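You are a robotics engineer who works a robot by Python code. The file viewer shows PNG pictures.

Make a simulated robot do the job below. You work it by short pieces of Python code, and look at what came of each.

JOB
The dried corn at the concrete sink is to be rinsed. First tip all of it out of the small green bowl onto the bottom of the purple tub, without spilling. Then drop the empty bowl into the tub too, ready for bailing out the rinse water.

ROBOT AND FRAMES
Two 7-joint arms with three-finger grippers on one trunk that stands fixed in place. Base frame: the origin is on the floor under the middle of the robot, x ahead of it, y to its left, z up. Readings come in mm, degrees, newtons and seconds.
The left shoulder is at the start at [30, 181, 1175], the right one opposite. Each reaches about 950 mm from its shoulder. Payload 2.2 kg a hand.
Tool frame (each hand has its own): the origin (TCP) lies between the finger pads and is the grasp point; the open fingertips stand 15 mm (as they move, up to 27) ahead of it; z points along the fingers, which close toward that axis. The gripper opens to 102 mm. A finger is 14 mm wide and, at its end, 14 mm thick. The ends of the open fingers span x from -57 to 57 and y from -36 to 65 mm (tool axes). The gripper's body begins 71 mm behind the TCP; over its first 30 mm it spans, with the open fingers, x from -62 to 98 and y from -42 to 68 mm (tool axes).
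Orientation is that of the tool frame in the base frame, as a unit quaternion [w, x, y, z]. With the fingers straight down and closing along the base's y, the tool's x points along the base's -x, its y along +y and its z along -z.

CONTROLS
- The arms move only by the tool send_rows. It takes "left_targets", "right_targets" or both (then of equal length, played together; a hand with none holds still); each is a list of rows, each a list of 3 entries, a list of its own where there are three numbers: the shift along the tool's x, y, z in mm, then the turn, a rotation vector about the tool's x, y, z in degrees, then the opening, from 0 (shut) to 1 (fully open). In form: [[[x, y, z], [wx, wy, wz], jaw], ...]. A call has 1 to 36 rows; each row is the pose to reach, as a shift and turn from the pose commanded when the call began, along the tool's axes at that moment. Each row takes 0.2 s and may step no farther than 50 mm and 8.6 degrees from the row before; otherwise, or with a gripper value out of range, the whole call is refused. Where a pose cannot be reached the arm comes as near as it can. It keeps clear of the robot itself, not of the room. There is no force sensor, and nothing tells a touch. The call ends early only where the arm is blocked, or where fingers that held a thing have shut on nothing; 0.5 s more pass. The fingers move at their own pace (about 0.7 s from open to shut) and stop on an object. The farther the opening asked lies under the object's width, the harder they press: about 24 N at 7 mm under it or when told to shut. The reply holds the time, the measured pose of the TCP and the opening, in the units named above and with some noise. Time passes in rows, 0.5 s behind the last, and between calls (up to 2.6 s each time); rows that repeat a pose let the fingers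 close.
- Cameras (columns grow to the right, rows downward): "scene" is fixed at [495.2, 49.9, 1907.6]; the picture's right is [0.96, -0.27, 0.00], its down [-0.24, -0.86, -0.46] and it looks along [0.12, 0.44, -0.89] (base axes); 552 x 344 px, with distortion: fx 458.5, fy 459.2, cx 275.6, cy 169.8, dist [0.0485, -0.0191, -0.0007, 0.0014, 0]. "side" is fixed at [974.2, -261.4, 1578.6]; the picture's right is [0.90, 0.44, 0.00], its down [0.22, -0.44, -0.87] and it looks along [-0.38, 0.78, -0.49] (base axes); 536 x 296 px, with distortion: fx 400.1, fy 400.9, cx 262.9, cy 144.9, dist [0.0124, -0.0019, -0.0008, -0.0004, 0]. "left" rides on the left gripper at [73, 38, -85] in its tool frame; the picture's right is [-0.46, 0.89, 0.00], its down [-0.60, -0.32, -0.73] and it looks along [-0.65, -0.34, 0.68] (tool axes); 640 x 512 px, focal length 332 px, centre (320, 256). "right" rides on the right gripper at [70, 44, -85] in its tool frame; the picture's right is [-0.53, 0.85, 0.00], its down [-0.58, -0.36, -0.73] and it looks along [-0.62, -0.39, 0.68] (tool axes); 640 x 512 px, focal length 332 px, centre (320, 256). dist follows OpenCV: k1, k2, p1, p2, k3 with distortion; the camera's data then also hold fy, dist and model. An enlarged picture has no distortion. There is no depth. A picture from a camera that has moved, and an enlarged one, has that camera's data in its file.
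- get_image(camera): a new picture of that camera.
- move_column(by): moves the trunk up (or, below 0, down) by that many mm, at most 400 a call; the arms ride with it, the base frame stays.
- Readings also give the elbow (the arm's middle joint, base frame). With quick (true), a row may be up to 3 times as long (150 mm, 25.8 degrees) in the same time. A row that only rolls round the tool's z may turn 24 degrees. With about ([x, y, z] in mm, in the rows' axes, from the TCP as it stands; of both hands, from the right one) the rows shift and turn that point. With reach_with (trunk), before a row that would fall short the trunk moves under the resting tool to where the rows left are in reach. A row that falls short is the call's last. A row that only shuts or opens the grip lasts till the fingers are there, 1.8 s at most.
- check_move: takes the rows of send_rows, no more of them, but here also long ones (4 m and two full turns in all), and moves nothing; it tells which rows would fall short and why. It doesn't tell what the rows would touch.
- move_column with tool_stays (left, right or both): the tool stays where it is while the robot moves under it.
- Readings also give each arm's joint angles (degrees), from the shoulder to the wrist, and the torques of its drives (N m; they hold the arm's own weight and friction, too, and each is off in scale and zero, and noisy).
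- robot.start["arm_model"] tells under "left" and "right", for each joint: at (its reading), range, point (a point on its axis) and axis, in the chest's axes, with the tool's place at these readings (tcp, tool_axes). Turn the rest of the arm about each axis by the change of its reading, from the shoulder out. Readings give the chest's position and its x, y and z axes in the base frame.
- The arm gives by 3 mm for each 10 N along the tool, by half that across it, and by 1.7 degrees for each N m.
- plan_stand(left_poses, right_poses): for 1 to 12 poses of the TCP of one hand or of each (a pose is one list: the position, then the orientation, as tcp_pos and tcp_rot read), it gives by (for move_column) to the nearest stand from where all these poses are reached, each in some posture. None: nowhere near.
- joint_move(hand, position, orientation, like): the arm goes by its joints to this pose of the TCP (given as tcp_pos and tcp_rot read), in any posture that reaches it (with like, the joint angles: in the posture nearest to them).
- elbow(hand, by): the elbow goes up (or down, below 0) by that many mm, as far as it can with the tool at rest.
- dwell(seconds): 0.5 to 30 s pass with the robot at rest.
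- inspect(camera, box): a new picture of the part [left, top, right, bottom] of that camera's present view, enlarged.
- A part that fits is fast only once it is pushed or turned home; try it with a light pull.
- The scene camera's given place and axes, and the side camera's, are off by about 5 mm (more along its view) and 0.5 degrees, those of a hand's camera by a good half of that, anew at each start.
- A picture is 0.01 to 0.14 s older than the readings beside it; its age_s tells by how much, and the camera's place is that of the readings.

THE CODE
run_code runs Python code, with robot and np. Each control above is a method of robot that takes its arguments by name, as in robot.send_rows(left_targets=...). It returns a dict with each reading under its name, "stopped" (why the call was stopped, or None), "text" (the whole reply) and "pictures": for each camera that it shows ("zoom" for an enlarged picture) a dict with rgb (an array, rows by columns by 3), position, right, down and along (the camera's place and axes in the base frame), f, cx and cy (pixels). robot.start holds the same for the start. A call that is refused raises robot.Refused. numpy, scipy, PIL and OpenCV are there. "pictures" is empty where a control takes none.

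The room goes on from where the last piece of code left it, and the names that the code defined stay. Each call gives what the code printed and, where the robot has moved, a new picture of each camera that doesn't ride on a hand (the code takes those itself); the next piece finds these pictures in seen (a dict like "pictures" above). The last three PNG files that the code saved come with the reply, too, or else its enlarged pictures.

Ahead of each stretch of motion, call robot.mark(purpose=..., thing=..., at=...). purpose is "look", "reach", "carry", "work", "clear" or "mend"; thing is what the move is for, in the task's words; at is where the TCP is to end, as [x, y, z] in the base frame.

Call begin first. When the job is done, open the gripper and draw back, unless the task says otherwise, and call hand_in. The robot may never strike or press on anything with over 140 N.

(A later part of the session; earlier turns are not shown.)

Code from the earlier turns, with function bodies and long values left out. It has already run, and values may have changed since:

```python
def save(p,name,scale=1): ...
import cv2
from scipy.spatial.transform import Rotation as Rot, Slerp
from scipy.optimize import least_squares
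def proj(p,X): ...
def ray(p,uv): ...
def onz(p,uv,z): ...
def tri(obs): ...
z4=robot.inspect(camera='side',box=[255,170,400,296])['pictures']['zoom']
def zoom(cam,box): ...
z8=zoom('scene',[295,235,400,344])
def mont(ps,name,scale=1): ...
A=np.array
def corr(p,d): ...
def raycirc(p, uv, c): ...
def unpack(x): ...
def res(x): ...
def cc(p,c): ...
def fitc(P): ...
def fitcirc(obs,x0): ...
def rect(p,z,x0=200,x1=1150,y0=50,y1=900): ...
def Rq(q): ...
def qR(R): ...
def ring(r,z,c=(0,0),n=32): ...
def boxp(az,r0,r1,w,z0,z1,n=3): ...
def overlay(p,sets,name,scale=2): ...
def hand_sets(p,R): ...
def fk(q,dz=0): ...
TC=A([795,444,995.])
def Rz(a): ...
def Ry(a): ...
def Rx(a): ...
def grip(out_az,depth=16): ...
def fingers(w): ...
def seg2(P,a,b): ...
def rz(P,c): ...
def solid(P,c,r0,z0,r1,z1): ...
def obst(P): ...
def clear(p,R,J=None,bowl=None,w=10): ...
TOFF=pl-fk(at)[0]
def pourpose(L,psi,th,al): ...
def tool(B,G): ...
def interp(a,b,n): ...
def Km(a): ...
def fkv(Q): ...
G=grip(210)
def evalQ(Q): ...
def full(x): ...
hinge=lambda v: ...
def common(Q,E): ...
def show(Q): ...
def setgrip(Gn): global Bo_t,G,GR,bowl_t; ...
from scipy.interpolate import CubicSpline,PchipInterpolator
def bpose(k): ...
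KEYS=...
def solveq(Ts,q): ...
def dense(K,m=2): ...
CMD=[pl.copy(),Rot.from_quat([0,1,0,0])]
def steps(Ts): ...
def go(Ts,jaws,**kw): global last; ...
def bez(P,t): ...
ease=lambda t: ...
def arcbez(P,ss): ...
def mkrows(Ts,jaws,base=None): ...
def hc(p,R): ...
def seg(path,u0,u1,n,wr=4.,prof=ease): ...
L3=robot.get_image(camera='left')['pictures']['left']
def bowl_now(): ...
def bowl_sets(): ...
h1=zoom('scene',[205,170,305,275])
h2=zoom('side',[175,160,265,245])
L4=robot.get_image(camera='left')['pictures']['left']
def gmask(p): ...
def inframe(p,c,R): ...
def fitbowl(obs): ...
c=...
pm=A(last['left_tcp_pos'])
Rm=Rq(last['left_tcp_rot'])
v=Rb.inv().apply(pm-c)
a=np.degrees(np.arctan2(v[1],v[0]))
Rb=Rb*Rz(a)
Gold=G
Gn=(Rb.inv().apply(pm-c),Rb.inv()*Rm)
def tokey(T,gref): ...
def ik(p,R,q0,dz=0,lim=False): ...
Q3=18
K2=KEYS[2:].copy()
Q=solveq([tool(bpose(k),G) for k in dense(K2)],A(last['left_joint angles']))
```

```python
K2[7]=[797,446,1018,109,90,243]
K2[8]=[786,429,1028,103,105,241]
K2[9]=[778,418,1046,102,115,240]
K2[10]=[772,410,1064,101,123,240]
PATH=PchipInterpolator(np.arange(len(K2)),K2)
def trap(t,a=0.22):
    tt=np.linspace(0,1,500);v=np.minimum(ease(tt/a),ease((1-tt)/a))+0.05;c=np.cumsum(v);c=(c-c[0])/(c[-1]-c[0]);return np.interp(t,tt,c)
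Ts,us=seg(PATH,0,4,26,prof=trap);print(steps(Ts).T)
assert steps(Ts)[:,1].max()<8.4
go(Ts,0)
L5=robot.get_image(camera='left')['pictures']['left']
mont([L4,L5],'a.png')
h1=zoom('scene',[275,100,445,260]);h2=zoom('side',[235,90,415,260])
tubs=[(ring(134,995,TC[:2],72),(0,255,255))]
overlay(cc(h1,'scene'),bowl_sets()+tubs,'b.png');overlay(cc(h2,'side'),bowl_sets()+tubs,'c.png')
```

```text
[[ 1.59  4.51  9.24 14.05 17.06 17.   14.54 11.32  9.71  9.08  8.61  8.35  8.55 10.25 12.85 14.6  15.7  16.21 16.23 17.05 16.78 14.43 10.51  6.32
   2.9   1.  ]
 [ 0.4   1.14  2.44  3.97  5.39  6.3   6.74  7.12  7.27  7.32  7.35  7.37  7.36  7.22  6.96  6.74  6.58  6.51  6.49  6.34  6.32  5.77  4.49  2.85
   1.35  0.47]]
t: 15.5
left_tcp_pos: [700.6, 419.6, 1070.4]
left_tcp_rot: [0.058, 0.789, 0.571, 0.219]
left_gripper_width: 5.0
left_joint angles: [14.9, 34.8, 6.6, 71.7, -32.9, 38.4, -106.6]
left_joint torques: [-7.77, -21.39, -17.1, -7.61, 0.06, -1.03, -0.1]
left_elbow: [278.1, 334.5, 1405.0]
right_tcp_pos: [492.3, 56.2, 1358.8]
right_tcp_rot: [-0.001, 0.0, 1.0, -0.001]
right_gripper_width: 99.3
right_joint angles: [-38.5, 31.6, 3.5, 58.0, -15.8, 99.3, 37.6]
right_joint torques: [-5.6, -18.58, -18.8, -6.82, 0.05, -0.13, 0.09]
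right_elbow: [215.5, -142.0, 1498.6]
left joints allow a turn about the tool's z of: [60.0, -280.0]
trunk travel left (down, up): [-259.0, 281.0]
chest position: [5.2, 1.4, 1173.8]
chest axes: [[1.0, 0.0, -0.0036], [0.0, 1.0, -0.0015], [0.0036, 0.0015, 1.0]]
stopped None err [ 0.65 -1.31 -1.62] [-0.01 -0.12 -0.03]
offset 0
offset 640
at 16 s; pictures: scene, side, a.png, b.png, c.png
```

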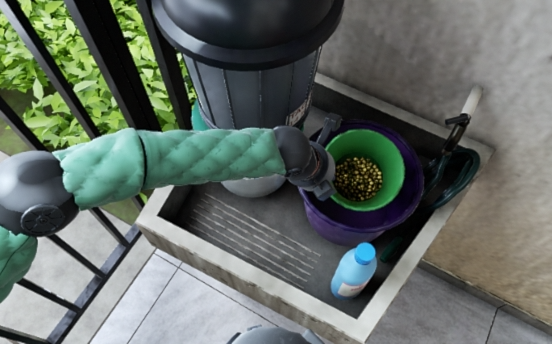

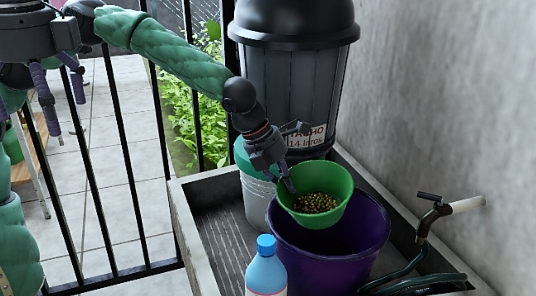

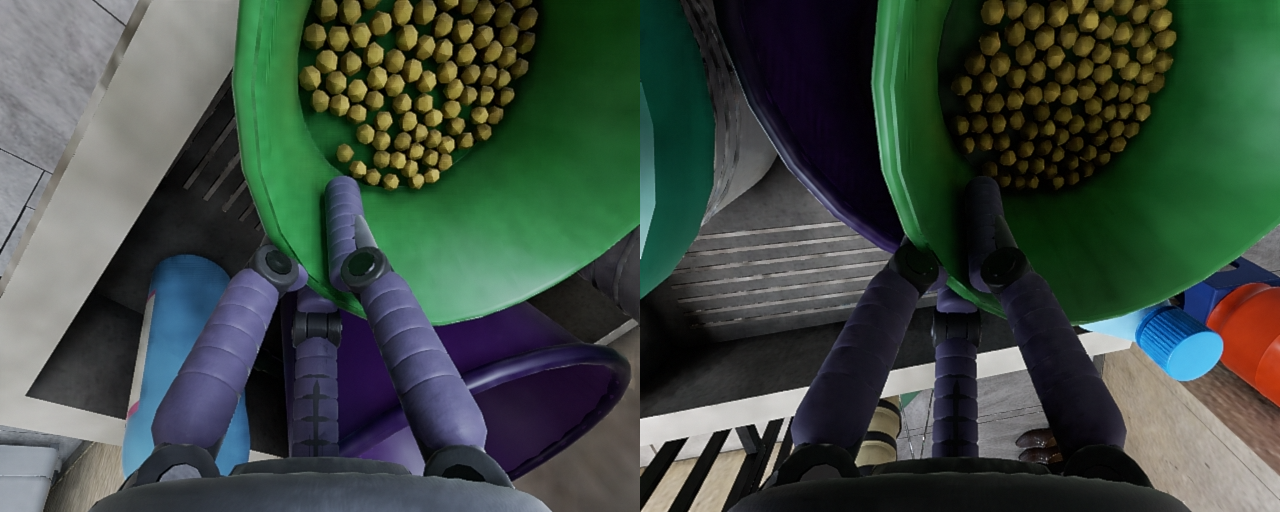

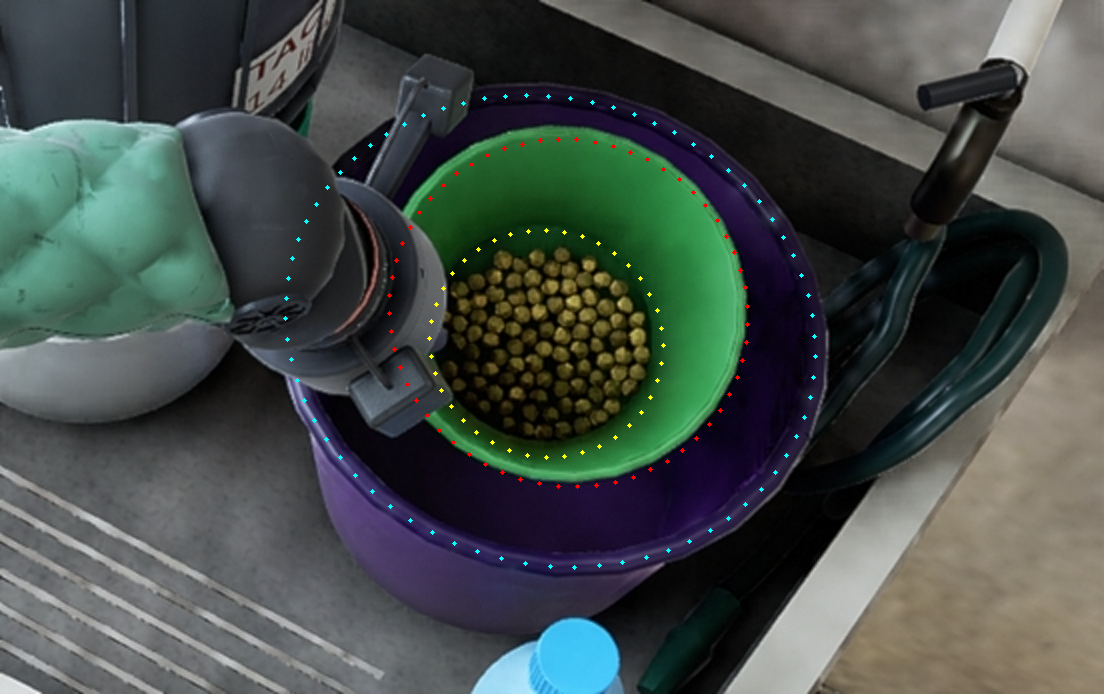

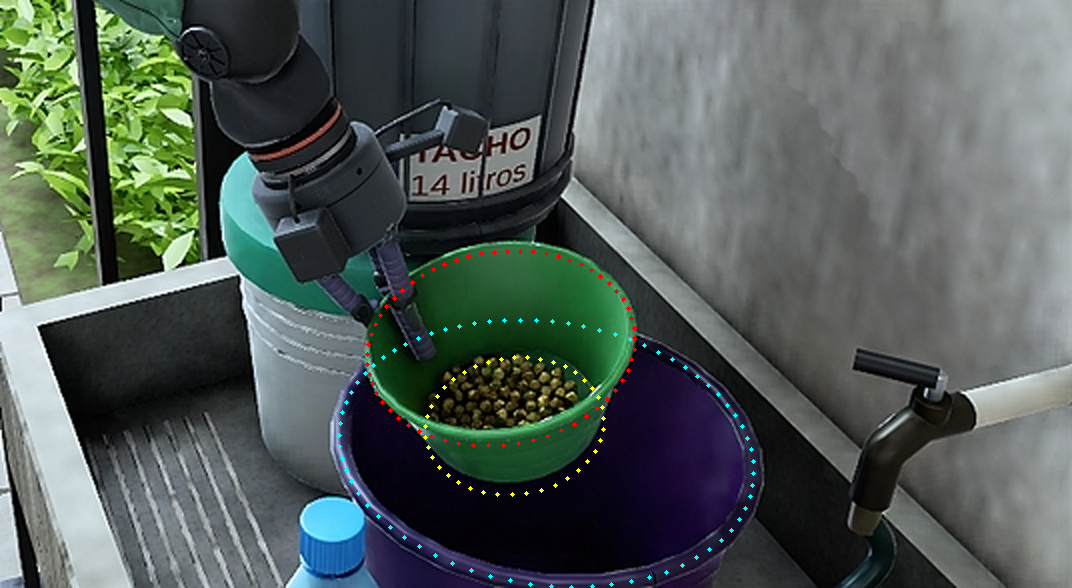

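```python
def pourprof(t):
    tt=np.linspace(0,1,500);v=PchipInterpolator([0,0.1,0.28,0.45,0.75,0.9,1],[0.1,1,1,0.4,0.45,0.5,0.05])(tt);c=np.cumsum(v);c=(c-c[0])/(c[-1]-c[0]);return np.interp(t,tt,c)
Ts,us=seg(PATH,4,10,36,prof=pourprof);print(steps(Ts).T)
Q3=7
Q=solveq(Ts,A(last['left_joint angles']));show(Q[1::2])
ck=robot.check_move(left_targets=mkrows(Ts,0))['text'];print(ck)
E=evalQ(Q);mn=min(d.min() for d in E['C'].values())
if 'every row' in ck and mn>17 and steps(Ts)[:,1].max()<8.4:
    robot.mark(purpose='work',thing='tip the corn out of the green bowl into the purple tub',at=Ts[-1][0].round().tolist())
    go(Ts,0)
    L6=robot.get_image(camera='left')['pictures']['left']
    mont([L5,L6],'a.png')
    h1=zoom('scene',[275,110,445,280]);h2=zoom('side',[225,130,405,290])
    overlay(cc(h1,'scene'),tubs,'b.png');overlay(cc(h2,'side'),tubs,'c.png')
```

```text
[[ 3.54  7.55 10.34 11.08 10.42  9.63  8.86  8.54  8.37  7.74  6.62  4.89  3.27  2.87  2.29  1.88  1.81  1.9   2.05  2.26  2.53  3.01  4.32  5.44
   6.24  6.77  7.    6.74  6.8   7.33  7.81  8.01  7.99  7.07  4.99  2.21]
 [ 1.69  3.68  5.27  6.02  6.14  6.22  6.29  6.32  6.33  6.38  6.37  5.96  5.18  4.22  3.36  2.78  2.63  2.63  2.64  2.65  2.67  2.67  2.59  2.51
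   2.44  2.4   2.41  2.52  2.59  2.6   2.61  2.64  2.63  2.3   1.59  0.7 ]]
0 [  15.   36.    7.   71.  -36.   37. -110.] bc [ 777.  407. 1088.] th 19 psi 245 al 78 lip [ 745.  339. 1062.] 47:bowl/tub 52:fing/tub 58:bowl/bottle
1 [  16.   37.    7.   71.  -46.   33. -110.] bc [ 784.  413. 1076.] th 27 psi 245 al 86 lip [ 754.  348. 1040.] 45:bowl/tub 56:fing/tub 69:body/bin
2 [  16.   38.    7.   72.  -62.   30. -106.] bc [ 790.  418. 1063.] th 37 psi 245 al 93 lip [ 763.  360. 1015.] 38:bowl/tub 58:fing/tub 64:body/bin
3 [  16.   40.    7.   72.  -78.   30. -103.] bc [ 795.  425. 1051.] th 46 psi 245 al 102 lip [771. 375. 994.] 41:bowl/tub 58:fing/tub 60:body/bin
4 [  16.   42.    7.   72.  -92.   32. -101.] bc [ 799.  435. 1040.] th 55 psi 245 al 110 lip [779. 393. 974.] 42:bowl/tub 56:fing/tub 57:body/bin
5 [  15.   44.    7.   72. -104.   36. -100.] bc [ 801.  443. 1030.] th 64 psi 245 al 119 lip [787. 411. 958.] 33:bowl/tub 51:box/tub 56:fing/tub
6 [  15.   45.    7.   72. -113.   41.  -99.] bc [ 802.  445. 1025.] th 72 psi 245 al 124 lip [791. 423. 949.] 31:bowl/tub 48:box/tub 61:fing/tub
7 [  14.   46.    7.   73. -118.   45.  -98.] bc [ 801.  446. 1022.] th 77 psi 245 al 128 lip [794. 429. 944.] 31:bowl/tub 45:box/tub 63:body/tub
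8 [  14.   47.    7.   75. -124.   49.  -97.] bc [ 800.  446. 1020.] th 82 psi 244 al 130 lip [795. 435. 941.] 32:bowl/tub 42:box/tub 61:body/tub
9 [  14.   47.    7.   76. -129.   53.  -96.] bc [ 798.  446. 1018.] th 86 psi 243 al 133 lip [796. 441. 939.] 32:bowl/tub 38:box/tub 57:body/tub
10 [  14.   48.    7.   77. -134.   57.  -95.] bc [ 796.  446. 1018.] th 91 psi 243 al 134 lip [797. 447. 938.] 32:box/tub 33:bowl/tub 51:body/tub
11 [  13.   49.    7.   79. -138.   62.  -94.] bc [ 794.  442. 1020.] th 96 psi 242 al 136 lip [797. 449. 940.] 27:box/tub 37:bowl/tub 46:body/tub
12 [  13.   50.    7.   81. -141.   68.  -94.] bc [ 790.  435. 1023.] th 101 psi 242 al 137 lip [797. 448. 945.] 24:box/tub 43:body/tub 45:bowl/tub
13 [  12.   50.    7.   83. -145.   73.  -93.] bc [ 786.  428. 1029.] th 105 psi 241 al 138 lip [796. 447. 951.] 22:box/tub 35:cam/bottle 41:body/tub
14 [  12.   51.    7.   85. -149.   79.  -91.] bc [ 782.  423. 1037.] th 111 psi 240 al 138 lip [795. 447. 962.] 23:box/tub 25:cam/bottle 41:body/tub
15 [  12.   52.    7.   86. -152.   85.  -91.] bc [ 777.  417. 1048.] th 116 psi 240 al 138 lip [795. 447. 976.] 20:cam/bottle 28:box/tub 44:body/tub
16 [  12.   52.    7.   86. -154.   90.  -92.] bc [ 774.  412. 1058.] th 121 psi 240 al 139 lip [794. 448. 990.] 17:cam/bottle 33:box/tub 48:body/tub
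17 [  12.   53.    7.   87. -155.   92.  -93.] bc [ 772.  410. 1064.] th 123 psi 240 al 139 lip [794. 448. 997.] 17:cam/bottle 36:box/tub 51:body/tub
every row is in reach
at 16 s; pictures: scene, side
```

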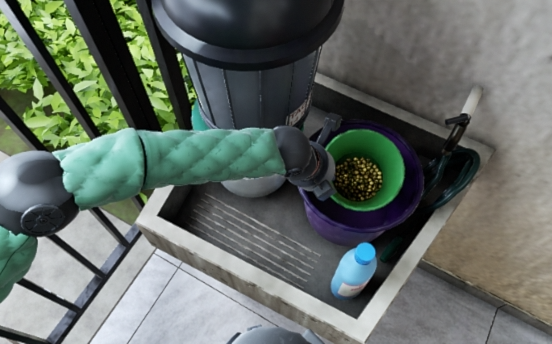

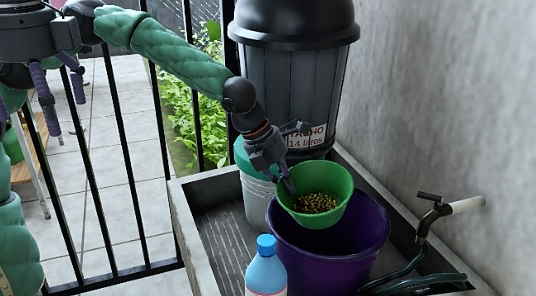

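```python
K2[8]=[783,429,1030,104,105,240]
K2[9]=[773,420,1048,103,115,238]
K2[10]=[767,414,1063,103,122,238]
PATH=PchipInterpolator(np.arange(len(K2)),K2)
Ts,us=seg(PATH,4,10,36,prof=pourprof);print(steps(Ts).max(0))
Q=solveq(Ts,A(last['left_joint angles']));show(Q[19::2])
pm=A(last['left_tcp_pos']);Rm=Rq(last['left_tcp_rot'])
overlay(cc(h1,'scene'),hand_sets(pm,Rm)[:3],'b.png');overlay(cc(h2,'side'),hand_sets(pm,Rm)[:3],'c.png')
print('cap',tri([(hc(L5,Rm),(1194-640,357)),(cc(z8,'scene'),(334.5,53)),(cc(z4,'side'),(125,164))]))
```

```text
[10.96  6.3 ]
0 [  14.   47.    7.   76. -127.   52.  -97.] bc [ 799.  446. 1019.] th 85 psi 244 al 132 lip [796. 440. 939.] 32:bowl/tub 40:box/tub 59:body/tub
1 [  14.   48.    7.   77. -133.   56.  -95.] bc [ 797.  446. 1018.] th 90 psi 243 al 134 lip [797. 446. 938.] 33:bowl/tub 33:box/tub 52:body/tub
2 [  13.   49.    7.   79. -138.   61.  -93.] bc [ 794.  443. 1020.] th 95 psi 242 al 135 lip [797. 449. 940.] 27:box/tub 36:bowl/tub 47:body/tub
3 [  13.   49.    7.   82. -142.   66.  -92.] bc [ 789.  437. 1024.] th 100 psi 241 al 136 lip [795. 448. 945.] 24:box/tub 43:body/tub 44:bowl/tub
4 [  13.   49.    7.   84. -146.   72.  -90.] bc [ 784.  430. 1029.] th 104 psi 240 al 136 lip [794. 447. 952.] 22:box/tub 39:cam/bottle 41:body/tub
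5 [  13.   50.    7.   87. -151.   78.  -87.] bc [ 779.  425. 1037.] th 109 psi 239 al 136 lip [792. 448. 961.] 22:box/tub 31:cam/bottle 41:body/tub
6 [  14.   50.    7.   88. -155.   83.  -86.] bc [ 773.  420. 1047.] th 115 psi 238 al 135 lip [791. 449. 975.] 25:box/tub 26:cam/bottle 43:body/tub
7 [  14.   51.    7.   89. -158.   89.  -86.] bc [ 769.  416. 1058.] th 120 psi 238 al 135 lip [790. 450. 988.] 23:cam/bottle 29:box/tub 46:body/tub
8 [  14.   51.    7.   89. -159.   91.  -87.] bc [ 767.  414. 1063.] th 122 psi 238 al 135 lip [789. 450. 995.] 22:cam/bottle 32:box/tub 48:body/tub
cap (array([ 730.8,  257.8, 1052.7]), array([0.6, 0.9, 0.8]))
at 16 s; pictures: b.png, c.png
```

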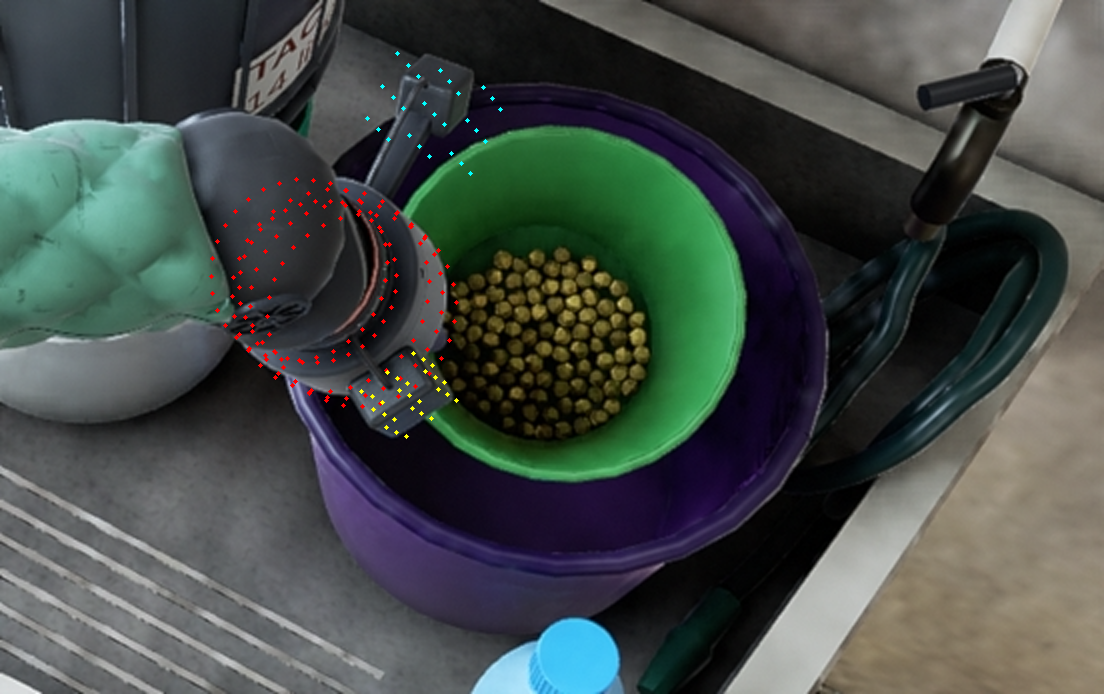

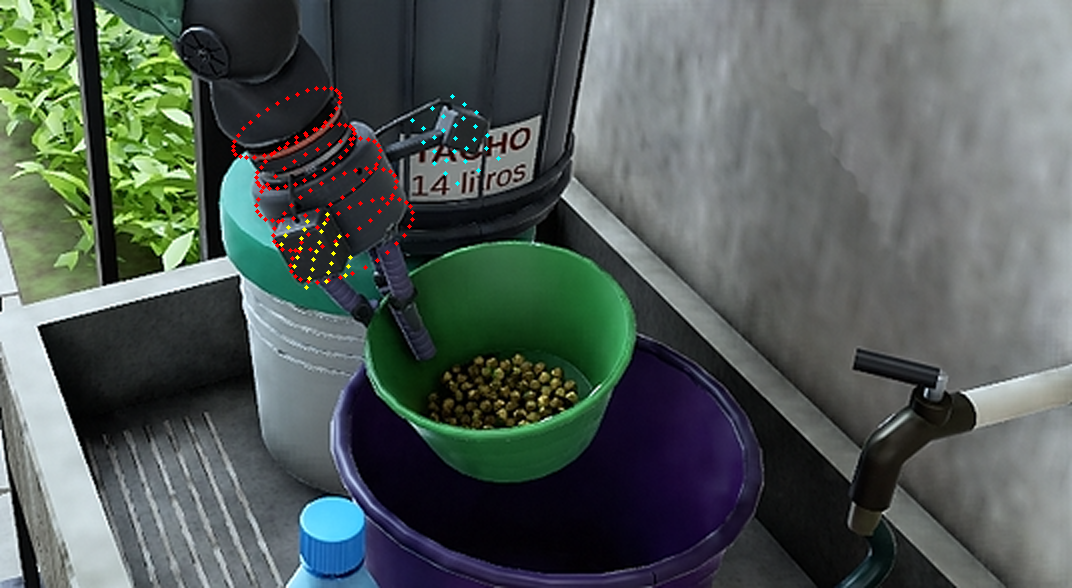

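```python
K2[9]=[773,420,1048,104,115,239]
K2[10]=[767,414,1064,104.5,122,239]
PATH=PchipInterpolator(np.arange(len(K2)),K2)
Ts,us=seg(PATH,4,10,36,prof=pourprof)
Q=solveq(Ts,A(last['left_joint angles']));show(Q[-1:])
ck=robot.check_move(left_targets=mkrows(Ts,0))['text'];print(ck)
E=evalQ(Q);mn=min(d.min() for d in E['C'].values());print(mn)
if 'every row' in ck and mn>17:
    robot.mark(purpose='work',thing='tip the corn out of the green bowl into the purple tub',at=Ts[-1][0].round().tolist())
    go(Ts,0)
    L6=robot.get_image(camera='left')['pictures']['left']
    mont([L5,L6],'a.png')
    h1=zoom('scene',[275,110,445,280]);h2=zoom('side',[225,130,405,290])
    overlay(cc(h1,'scene'),tubs,'b.png');overlay(cc(h2,'side'),tubs,'c.png')
```

```text
0 [  14.   51.    7.   89. -158.   92.  -87.] bc [ 767.  414. 1064.] th 122 psi 239 al 135 lip [789. 450. 996.] 23:cam/bottle 33:box/tub 49:body/tub
every row is in reach
21.713539753182832
t: 23.3
left_tcp_pos: [712.5, 427.5, 1116.2]
left_tcp_rot: [0.633, -0.585, 0.055, -0.503]
left_gripper_width: 5.0
left_joint angles: [13.5, 39.3, 32.3, 72.2, -158.4, 88.3, -87.9]
left_joint torques: [-8.02, -21.63, -15.96, -5.51, -0.83, 1.44, -0.07]
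left_elbow: [332.1, 308.1, 1312.3]
right_tcp_pos: [492.4, 56.2, 1358.7]
right_tcp_rot: [-0.001, 0.0, 1.0, -0.001]
right_gripper_width: 99.3
right_joint angles: [-38.5, 31.6, 3.5, 58.1, -15.8, 99.2, 37.7]
right_joint torques: [-5.7, -19.23, -18.55, -6.81, 0.04, -0.11, 0.1]
right_elbow: [215.5, -142.0, 1498.6]
left joints allow a turn about the tool's z of: [80.0, -260.0]
trunk travel left (down, up): [-259.0, 281.0]
chest position: [4.8, 1.4, 1174.1]
chest axes: [[1.0, 0.0, -0.0036], [0.0, 1.0, -0.0013], [0.0036, 0.0013, 1.0]]
stopped None err [-0.97 -1.18 -0.37] [-0.03  0.04  0.18]
offset 0
offset 640
at 23 s; pictures: scene, side, a.png, b.png, c.png
```

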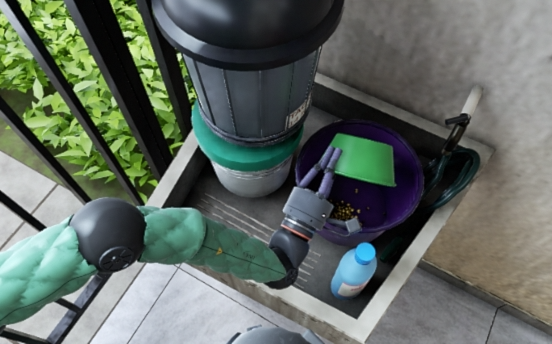

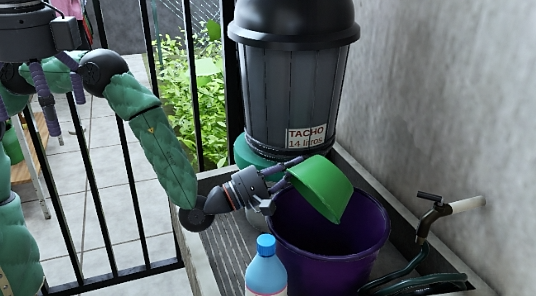

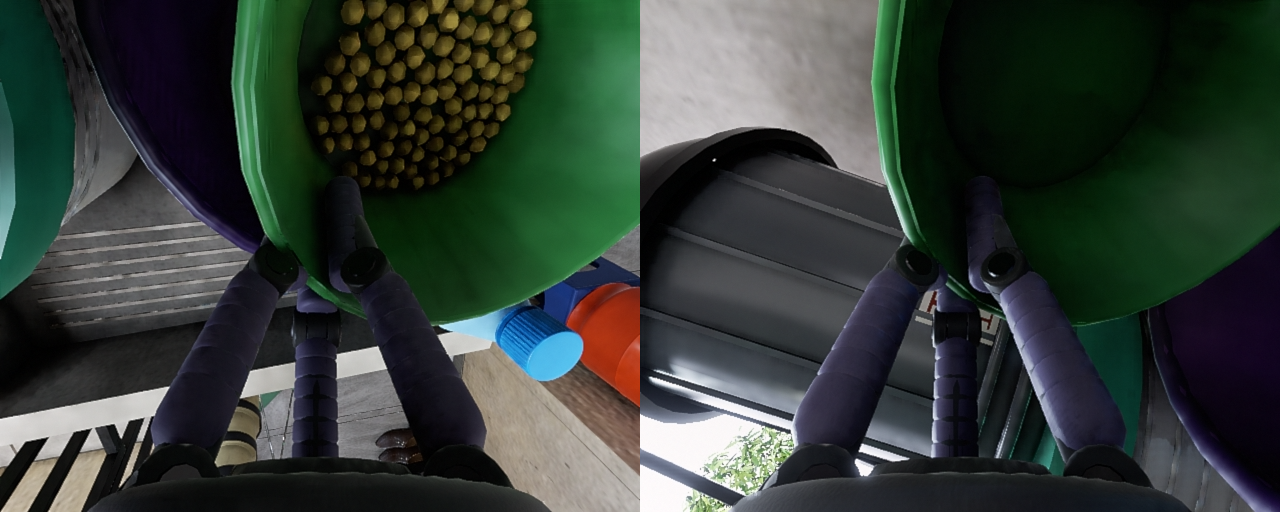

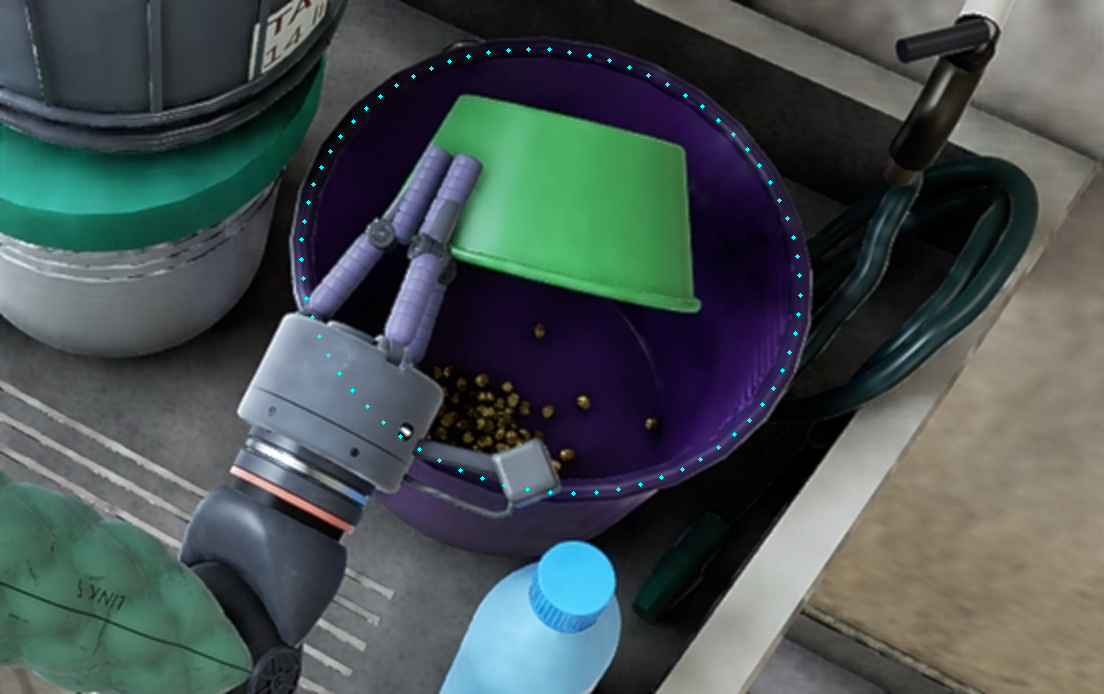

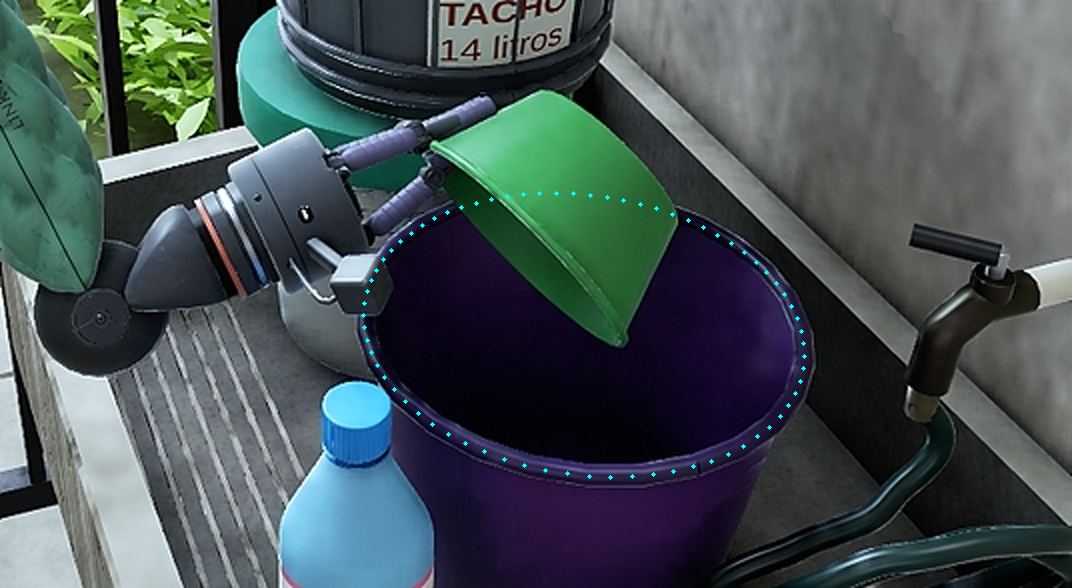

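```python
h3=zoom('side',[280,165,360,230])
overlay(cc(h3,'side'),[(A([[789,449,996.]]),(255,0,0))],'a.png')
Q3=0
TOFF_old=TOFF.copy();print(A(last['left_tcp_pos'])-fk(A(last['left_joint angles']))[0],TOFF)
TOFF=A([4.,0,-3])
def f(x):
    Q=full(x);E=evalQ(Q)
    return np.r_[common(Q,E).ravel(),0.5*E['th'],E['C']['bowl','floor']-17,hinge(np.linalg.norm(E['bc'][0,:2]-TC[:2])-25)]
for az in(165,180,195):
    q,e=ik(*tool((A([808,448,902]),Rz(az)*Ry(-10)),G),A([20,68,0,41,-22,53,-100.]))
    xr=least_squares(f,np.delete(q,2),max_nfev=80).x;show(full(xr));E=evalQ(full(xr))
    T=(E['p'][0],Rot.from_matrix(E['R'][0]));print(tokey(T,180),T[0],T[1].apply([0,0,1]),np.linalg.norm(E['J'][0,5]-E['J'][0,1]),clear(*T,None,None,36)[:4])
```

```text
[ 4.56  1.08 -3.45] [ 4.63  1.27 -3.82]
0 [  21.   60.    0.   49.  -27.   63. -124.] bc [749. 439. 926.] th 20 psi 322 al 159 lip [808. 393. 898.] -10:fing/tub -1:bowl/tub 4:body/tub
[748.82 439.04 926.03 163.56  20.26 322.23] [676.23 460.82 935.99] [ 0.02  0.11 -0.99] 686.7664078429309 [(-8, 'fing', 'tub'), (0, 'body', 'tub'), (9, 'box', 'tub'), (28, 'body', 'bucket')]
0 [ 20.  72.   0.  31. -17.  61. -90.] bc [813. 449. 899.] th 10 psi 43 al -159 lip [870. 502. 885.] 12:body/tub 14:bowl/tub 18:bowl/floor
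[812.71 448.67 899.03 202.08  10.07  43.06] [742.13 419.43 896.35] [ 0.17 -0.01 -0.99] 713.7484030508418 [(12, 'body', 'tub'), (21, 'cam', 'tub'), (24, 'fing', 'tub'), (42, 'cam', 'bucket')]
0 [ 20.  72.   0.  32. -20.  61. -96.] bc [813. 446. 899.] th 9 psi 14 al 179 lip [889. 465. 886.] 11:body/tub 15:bowl/tub 19:bowl/floor
[812.68 446.31 898.95 194.87   9.17  14.05] [738.84 426.73 895.94] [ 0.16  0.03 -0.99] 713.2570638722983 [(11, 'body', 'tub'), (23, 'fing', 'tub'), (27, 'cam', 'tub'), (42, 'box', 'tub')]
at 23 s; pictures: a.png
```

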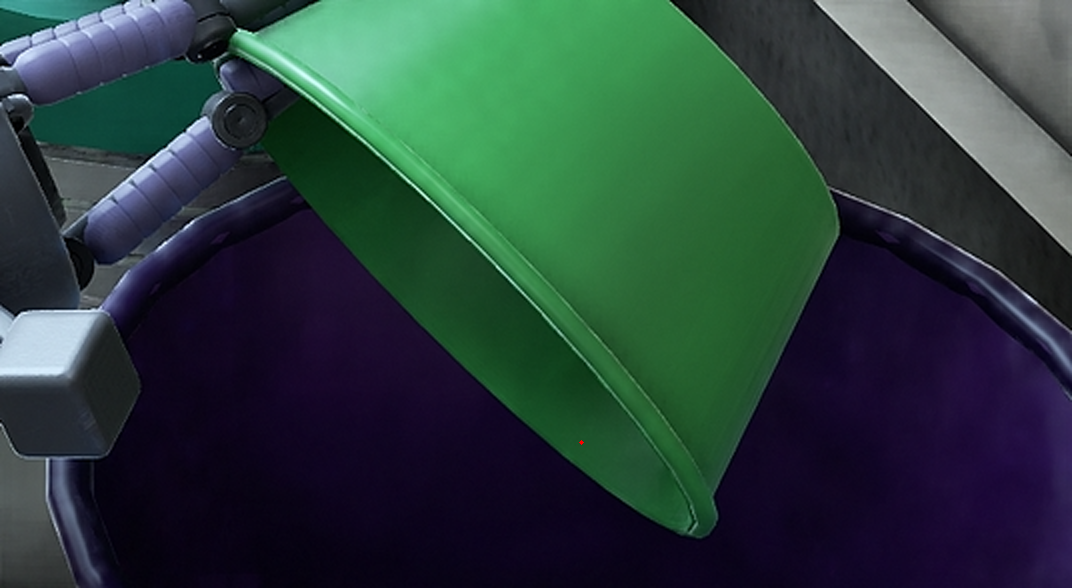

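```python
o1=zoom('scene',[275,100,445,260]);o2=zoom('side',[235,90,415,260])
keep=last;last={'left_tcp_pos':[700.6,419.6,1070.4],'left_tcp_rot':[0.058,0.789,0.571,0.219]}
c,Rb=fitbowl([(cc(o1,'scene'),A([(402,210),(440,165),(500,133),(560,125),(620,137),(680,172),(725,225),(746,300),(738,365),(700,425),(640,468),(570,482),(500,468),(445,435)])/2,1),
 (cc(o2,'side'),A([(420,265),(470,243),(520,240),(580,255),(620,285),(636,330),(620,380),(570,420),(500,440),(440,433),(390,405),(365,355)])/2,1)])
pm=A(last['left_tcp_pos']);Rm=Rq(last['left_tcp_rot']);last=keep
v=Rb.inv().apply(pm-c);a=np.degrees(np.arctan2(v[1],v[0]));Rb=Rb*Rz(a)
setgrip((Rb.inv().apply(pm-c),Rb.inv()*Rm));print(a,G[0])
overlay(cc(h3,'side'),bowl_sets(),'a.png');overlay(cc(h1,'scene'),bowl_sets(),'b.png')
k0=tokey(CMD,100);print(k0)
# keys: centre, grip azimuth, tilt vector
def bpose2(k):
    th=np.hypot(k[4],k[5]);psi=np.degrees(np.arctan2(k[5],k[4]));return A(k[:3],float),Rz(psi)*Ry(th)*Rz(k[3]-psi)
def tv(k): return [*k[:4],k[4]*np.cos(np.radians(k[5])),k[4]*np.sin(np.radians(k[5]))]
K3=A([tv(k) for k in [k0,[785,424,1058,118,90,245],[800,430,1045,143,52,254],[808,438,1015,170,23,280],[812,445,965,186,12,345],[812,446,905,190,11,8]]])
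Q3=10
Q=solveq([tool(bpose2(k),G) for k in dense(K3,3)],A(last['left_joint angles']));show(Q)
print(robot.check_move(left_targets=mkrows([tool(bpose2(k),G) for k in dense(K3,3)[1:]],0))['text'])
```

```text
fit [-1.88  3.88  3.29  0.27 -0.75] res [ 0.5  0.8  0.6  0.3 -0.1 -0.3  0.4  0.3  0.7  0.   0.6  0.5 -0.1 -0.3 -0.6  0.8 -0.2 -0.8 -0.4 -0.5 -0.  -0.5  0.4  0.1 -0.2 -0.6]
3.3071197802228376 [ 72.56   0.   -18.59]
[ 765.85  409.39 1066.61  109.12  122.33  239.85]
0 [  14.   50.   10.   87. -159.   91.  -87.] bc [ 766.  409. 1067.] th 122 psi 240 al 131 lip [787. 446. 999.] 23:cam/bottle 33:box/tub 49:body/tub
1 [  12.   47.   10.   86. -150.   81.  -88.] bc [ 773.  415. 1064.] th 112 psi 241 al 131 lip [787. 442. 990.] 42:box/tub 44:cam/bottle 56:bowl/tub
2 [  11.   44.   10.   84. -141.   69.  -89.] bc [ 779.  420. 1061.] th 101 psi 243 al 129 lip [786. 434. 983.] 50:box/tub 55:bowl/tub 68:cam/bottle
3 [  11.   42.   10.   80. -131.   58.  -92.] bc [ 785.  424. 1058.] th 90 psi 245 al 127 lip [785. 424. 978.] 55:bowl/tub 58:box/tub 77:body/tub
4 [  12.   41.   10.   76. -116.   49.  -97.] bc [ 791.  426. 1054.] th 78 psi 247 al 123 lip [784. 410. 976.] 51:bowl/tub 65:box/tub 78:fing/bin
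5 [  13.   41.   10.   71.  -99.   42. -102.] bc [ 796.  428. 1050.] th 64 psi 250 al 117 lip [784. 395. 978.] 46:bowl/tub 66:box/tub 72:fing/bucket
6 [  14.   42.   10.   65.  -79.   40. -109.] bc [ 800.  430. 1045.] th 52 psi 254 al 111 lip [786. 383. 982.] 41:bowl/tub 60:fing/tub 66:box/tub
7 [  14.   45.   10.   59.  -62.   42. -114.] bc [ 803.  433. 1037.] th 41 psi 260 al 107 lip [792. 373. 985.] 38:bowl/tub 54:fing/tub 67:box/tub
8 [  15.   48.   10.   52.  -48.   47. -115.] bc [ 806.  435. 1027.] th 31 psi 268 al 107 lip [804. 367. 986.] 34:bowl/tub 47:fing/tub 66:body/tub
9 [  16.   51.   10.   45.  -39.   53. -114.] bc [ 808.  438. 1015.] th 23 psi 280 al 110 lip [821. 365. 984.] 32:bowl/tub 43:fing/tub 61:body/tub
10 [  16.   55.   10.   37.  -31.   60. -113.] bc [ 810.  441. 1001.] th 17 psi 297 al 120 lip [845. 373. 978.] 30:bowl/tub 41:fing/tub 54:body/tub
11 [  17.   61.   10.   26.  -24.   68. -112.] bc [811. 443. 983.] th 13 psi 324 al 142 lip [874. 398. 965.] 26:bowl/tub 38:fing/tub 45:body/tub
12 [  18.   68.   10.   15.  -20.   73. -111.] bc [812. 445. 965.] th 12 psi 345 al 159 lip [888. 425. 948.] 24:bowl/tub 34:body/tub 36:fing/tub
13 [  19.   71.   10.   10.  -19.   75. -110.] bc [812. 446. 946.] th 12 psi 356 al 168 lip [890. 440. 930.] 21:bowl/tub 22:body/tub 30:fing/tub
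14 [  20.   75.    8.    8.  -17.   75. -109.] bc [812. 446. 926.] th 11 psi 4 al 175 lip [890. 452. 910.] 18:body/tub 19:bowl/tub 28:fing/tub
15 [  20.   76.    9.    8.  -17.   73. -109.] bc [812. 446. 905.] th 11 psi 8 al 178 lip [890. 457. 890.] 14:body/tub 16:bowl/tub 24:bowl/floor
every row is in reach
at 23 s; pictures: scene, side, a.png, b.png
```

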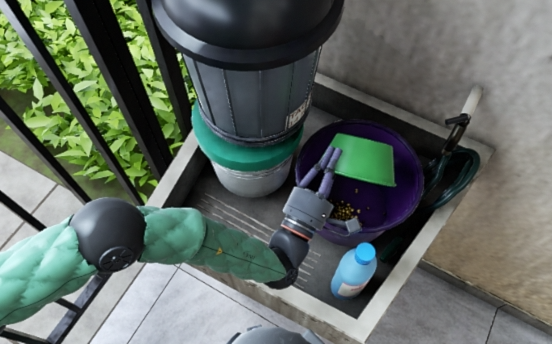

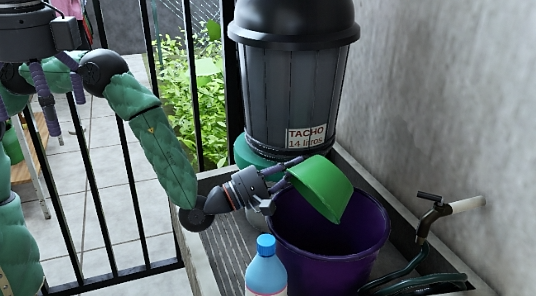

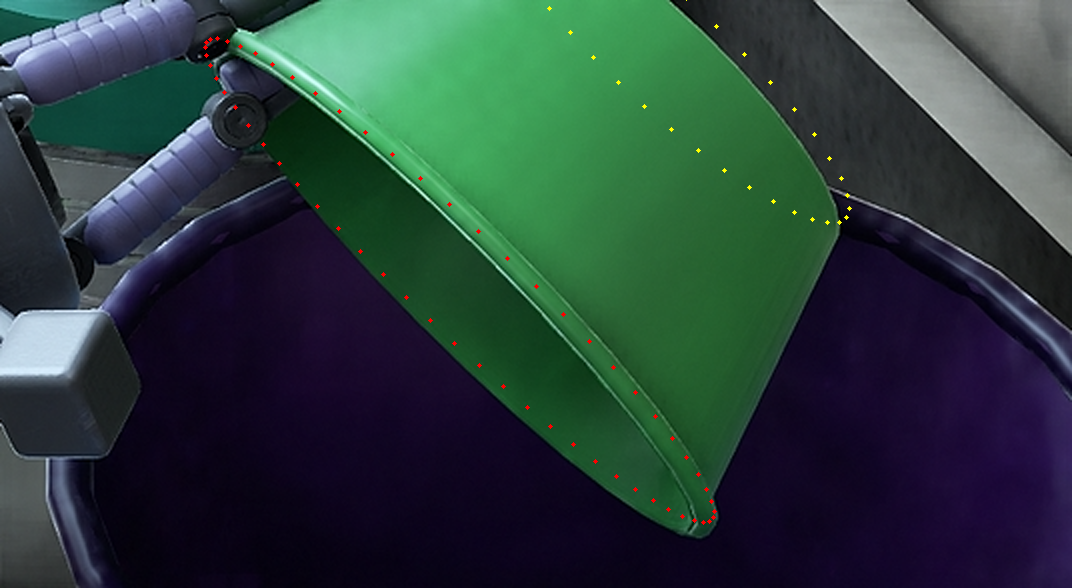

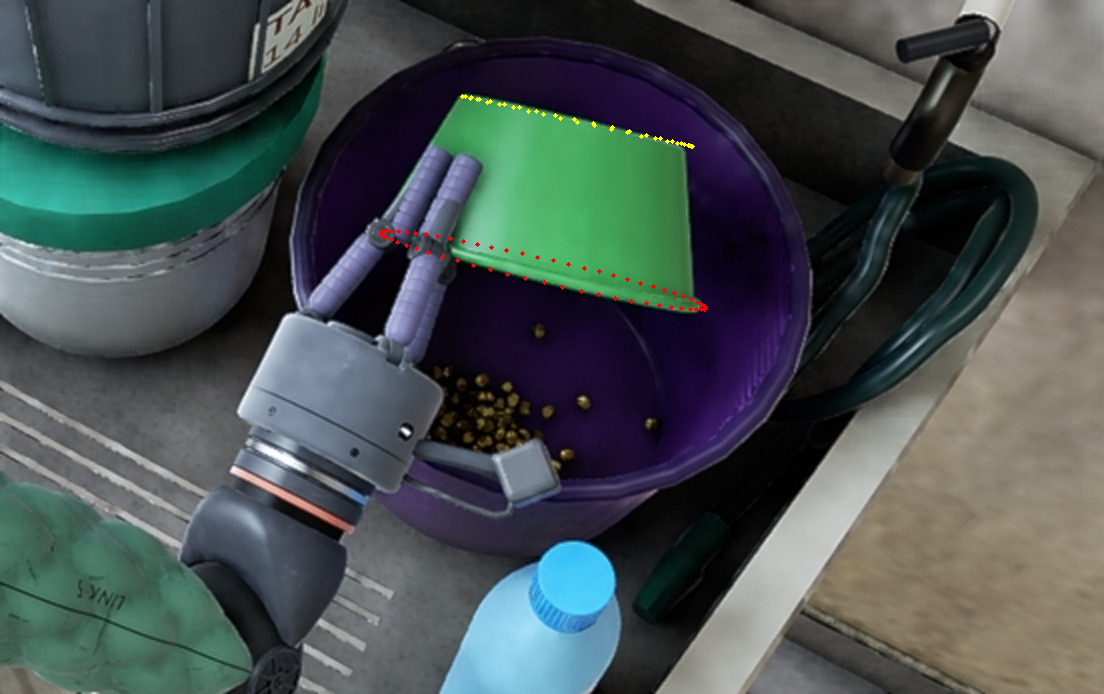

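```python
K3=A([tv(k) for k in [k0,[785,424,1058,118,90,245],[799,430,1045,143,52,253],[806,438,1015,170,23,276],[810,445,965,187,10.5,340],[811,446,899,190,10,5]]])
P3=PchipInterpolator(np.arange(len(K3)),K3)
def seg2(path,u0,u1,n,wr=4.,prof=ease):
    uu=np.linspace(u0,u1,300);T=[tool(bpose2(k),G) for k in path(uu)]
    d=[np.hypot(np.linalg.norm(b[0]-a[0]),wr*np.degrees((a[1].inv()*b[1]).magnitude())) for a,b in zip(T,T[1:])]
    L=np.r_[0,np.cumsum(d)];us=np.interp(prof(np.arange(1,n+1)/n)*L[-1],L,uu)
    return [tool(bpose2(k),G) for k in path(us)],us
Ts,us=seg2(P3,0,4,26,prof=trap);print(steps(Ts).max(0))
Q=solveq(Ts,A(last['left_joint angles']));show(Q[1::3])
ck=robot.check_move(left_targets=mkrows(Ts,0))['text'];print(ck)
E=evalQ(Q);mn=min(d.min() for d in E['C'].values());print(mn)
if 'every row' in ck and mn>17:
    robot.mark(purpose='carry',thing='empty green bowl into the purple tub',at=tool(bpose2(K3[-1]),G)[0].round().tolist())
    go(Ts,0)
    L7=robot.get_image(camera='left')['pictures']['left']
    pm=A(last['left_tcp_pos']);Rm=Rq(last['left_tcp_rot'])
    overlay(L7,[(ring(134,995,TC[:2],144)[60:125],(0,255,255)),(ring(104.5,801,TC[:2],72),(255,0,0))],'a.png')
    h1=zoom('scene',[275,110,445,260]);h2=zoom('side',[235,130,405,290])
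    overlay(cc(h1,'scene'),bowl_sets()[:1],'b.png');overlay(cc(h2,'side'),bowl_sets()[:1],'c.png')
```

```text
[10.82  7.04]
Traceback (most recent call last):
  File "code29", line 10, in <module>
    Q=solveq(Ts,A(last['left_joint angles']));show(Q[1::3])
                                              ~~~~^^^^^^^^^
  File "code9", line 40, in show
    E=evalQ(Q)
  File "code9", line 24, in evalQ
    O=obst(np.concatenate(Xs,1).reshape(-1,3));Cc={}
  File "code8", line 32, in obst
    return {'tub':np.minimum(seg2(Q,(106,800),(130,995))-2,np.linalg.norm(Q-[134,995],axis=1)-7),
                             ~~~~^^^^^^^^^^^^^^^^^^^^^^^
TypeError: seg2() missing 1 required positional argument: 'n'
at 23 s; pictures: none, as the robot has not moved
```

```python
segB=seg2
def seg2(P,a,b):
    a=A(a,float);b=A(b,float);t=np.clip(((P-a)@(b-a))/((b-a)@(b-a)),0,1)
    return np.linalg.norm(P-a-t[:,None]*(b-a),axis=1)
show(Q[1::3])
ck=robot.check_move(left_targets=mkrows(Ts,0))['text'];print(ck)
E=evalQ(Q);mn=min(d.min() for d in E['C'].values());print(mn)
if 'every row' in ck and mn>17:
    robot.mark(purpose='carry',thing='empty green bowl into the purple tub',at=tool(bpose2(K3[-1]),G)[0].round().tolist())
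    go(Ts,0)
    L7=robot.get_image(camera='left')['pictures']['left']
    pm=A(last['left_tcp_pos']);Rm=Rq(last['left_tcp_rot'])
    overlay(L7,[(ring(134,995,TC[:2],144)[60:125],(0,255,255)),(ring(104.5,801,TC[:2],72),(255,0,0))],'a.png')
    h1=zoom('scene',[275,110,445,260]);h2=zoom('side',[235,130,405,290])
    overlay(cc(h1,'scene'),bowl_sets()[:1],'b.png');overlay(cc(h2,'side'),bowl_sets()[:1],'c.png')
```

```text
0 [  13.   49.   10.   87. -157.   89.  -87.] bc [ 767.  411. 1066.] th 120 psi 240 al 131 lip [787. 446. 997.] 26:cam/bottle 34:box/tub 51:body/tub
1 [  12.   45.   10.   85. -146.   75.  -89.] bc [ 776.  418. 1063.] th 107 psi 242 al 130 lip [787. 438. 986.] 46:box/tub 56:bowl/tub 56:cam/bottle
2 [  11.   42.   10.   79. -127.   56.  -93.] bc [ 787.  425. 1057.] th 87 psi 246 al 126 lip [785. 420. 977.] 55:bowl/tub 60:box/tub 79:body/tub
3 [  13.   41.   10.   73. -105.   43.  -99.] bc [ 794.  428. 1051.] th 68 psi 249 al 118 lip [783. 399. 977.] 47:bowl/tub 65:box/tub 73:fing/bucket
4 [  14.   42.   10.   65.  -78.   38. -108.] bc [ 799.  430. 1044.] th 50 psi 254 al 109 lip [785. 381. 982.] 41:bowl/tub 58:fing/tub 64:box/tub
5 [  15.   46.   10.   57.  -54.   43. -113.] bc [ 803.  434. 1031.] th 34 psi 263 al 104 lip [795. 369. 986.] 37:bowl/tub 47:fing/tub 65:body/tub
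6 [  16.   51.   10.   46.  -36.   52. -112.] bc [ 807.  439. 1009.] th 20 psi 281 al 108 lip [822. 365. 982.] 33:bowl/tub 39:fing/tub 53:body/tub
7 [  18.   59.   10.   32.  -24.   63. -108.] bc [809. 444. 979.] th 11 psi 324 al 140 lip [873. 398. 964.] 28:bowl/tub 33:fing/tub 37:body/tub
8 [  18.   62.   10.   27.  -22.   65. -107.] bc [810. 445. 965.] th 10 psi 340 al 153 lip [884. 418. 950.] 25:bowl/tub 28:body/tub 32:fing/tub
every row is in reach
23.644493410795185
t: 28.9
left_tcp_pos: [736.0, 437.7, 959.0]
left_tcp_rot: [0.028, 0.728, 0.68, 0.082]
left_gripper_width: 5.0
left_joint angles: [18.1, 65.6, -2.5, 39.1, -22.4, 62.5, -105.9]
left_joint torques: [-10.17, -26.27, -17.51, -7.23, 0.03, -0.5, -0.07]
left_elbow: [365.4, 327.5, 1256.7]
right_tcp_pos: [492.3, 56.2, 1358.8]
right_tcp_rot: [-0.001, 0.0, 1.0, -0.001]
right_gripper_width: 99.3
right_joint angles: [-38.5, 31.5, 3.6, 58.2, -15.8, 99.1, 37.7]
right_joint torques: [-5.68, -19.05, -18.5, -6.64, 0.07, -0.09, 0.09]
right_elbow: [215.1, -145.4, 1498.1]
left joints allow a turn about the tool's z of: [60.0, -280.0]
trunk travel left (down, up): [-259.0, 281.0]
chest position: [5.2, 1.7, 1174.1]
chest axes: [[1.0, 0.0, -0.0039], [0.0, 1.0, -0.0016], [0.0039, 0.0016, 1.0]]
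stopped None err [0.19 0.75 0.5 ] [-0.13  0.07 -0.08]
at 29 s; pictures: scene, side, a.png, b.png, c.png
```

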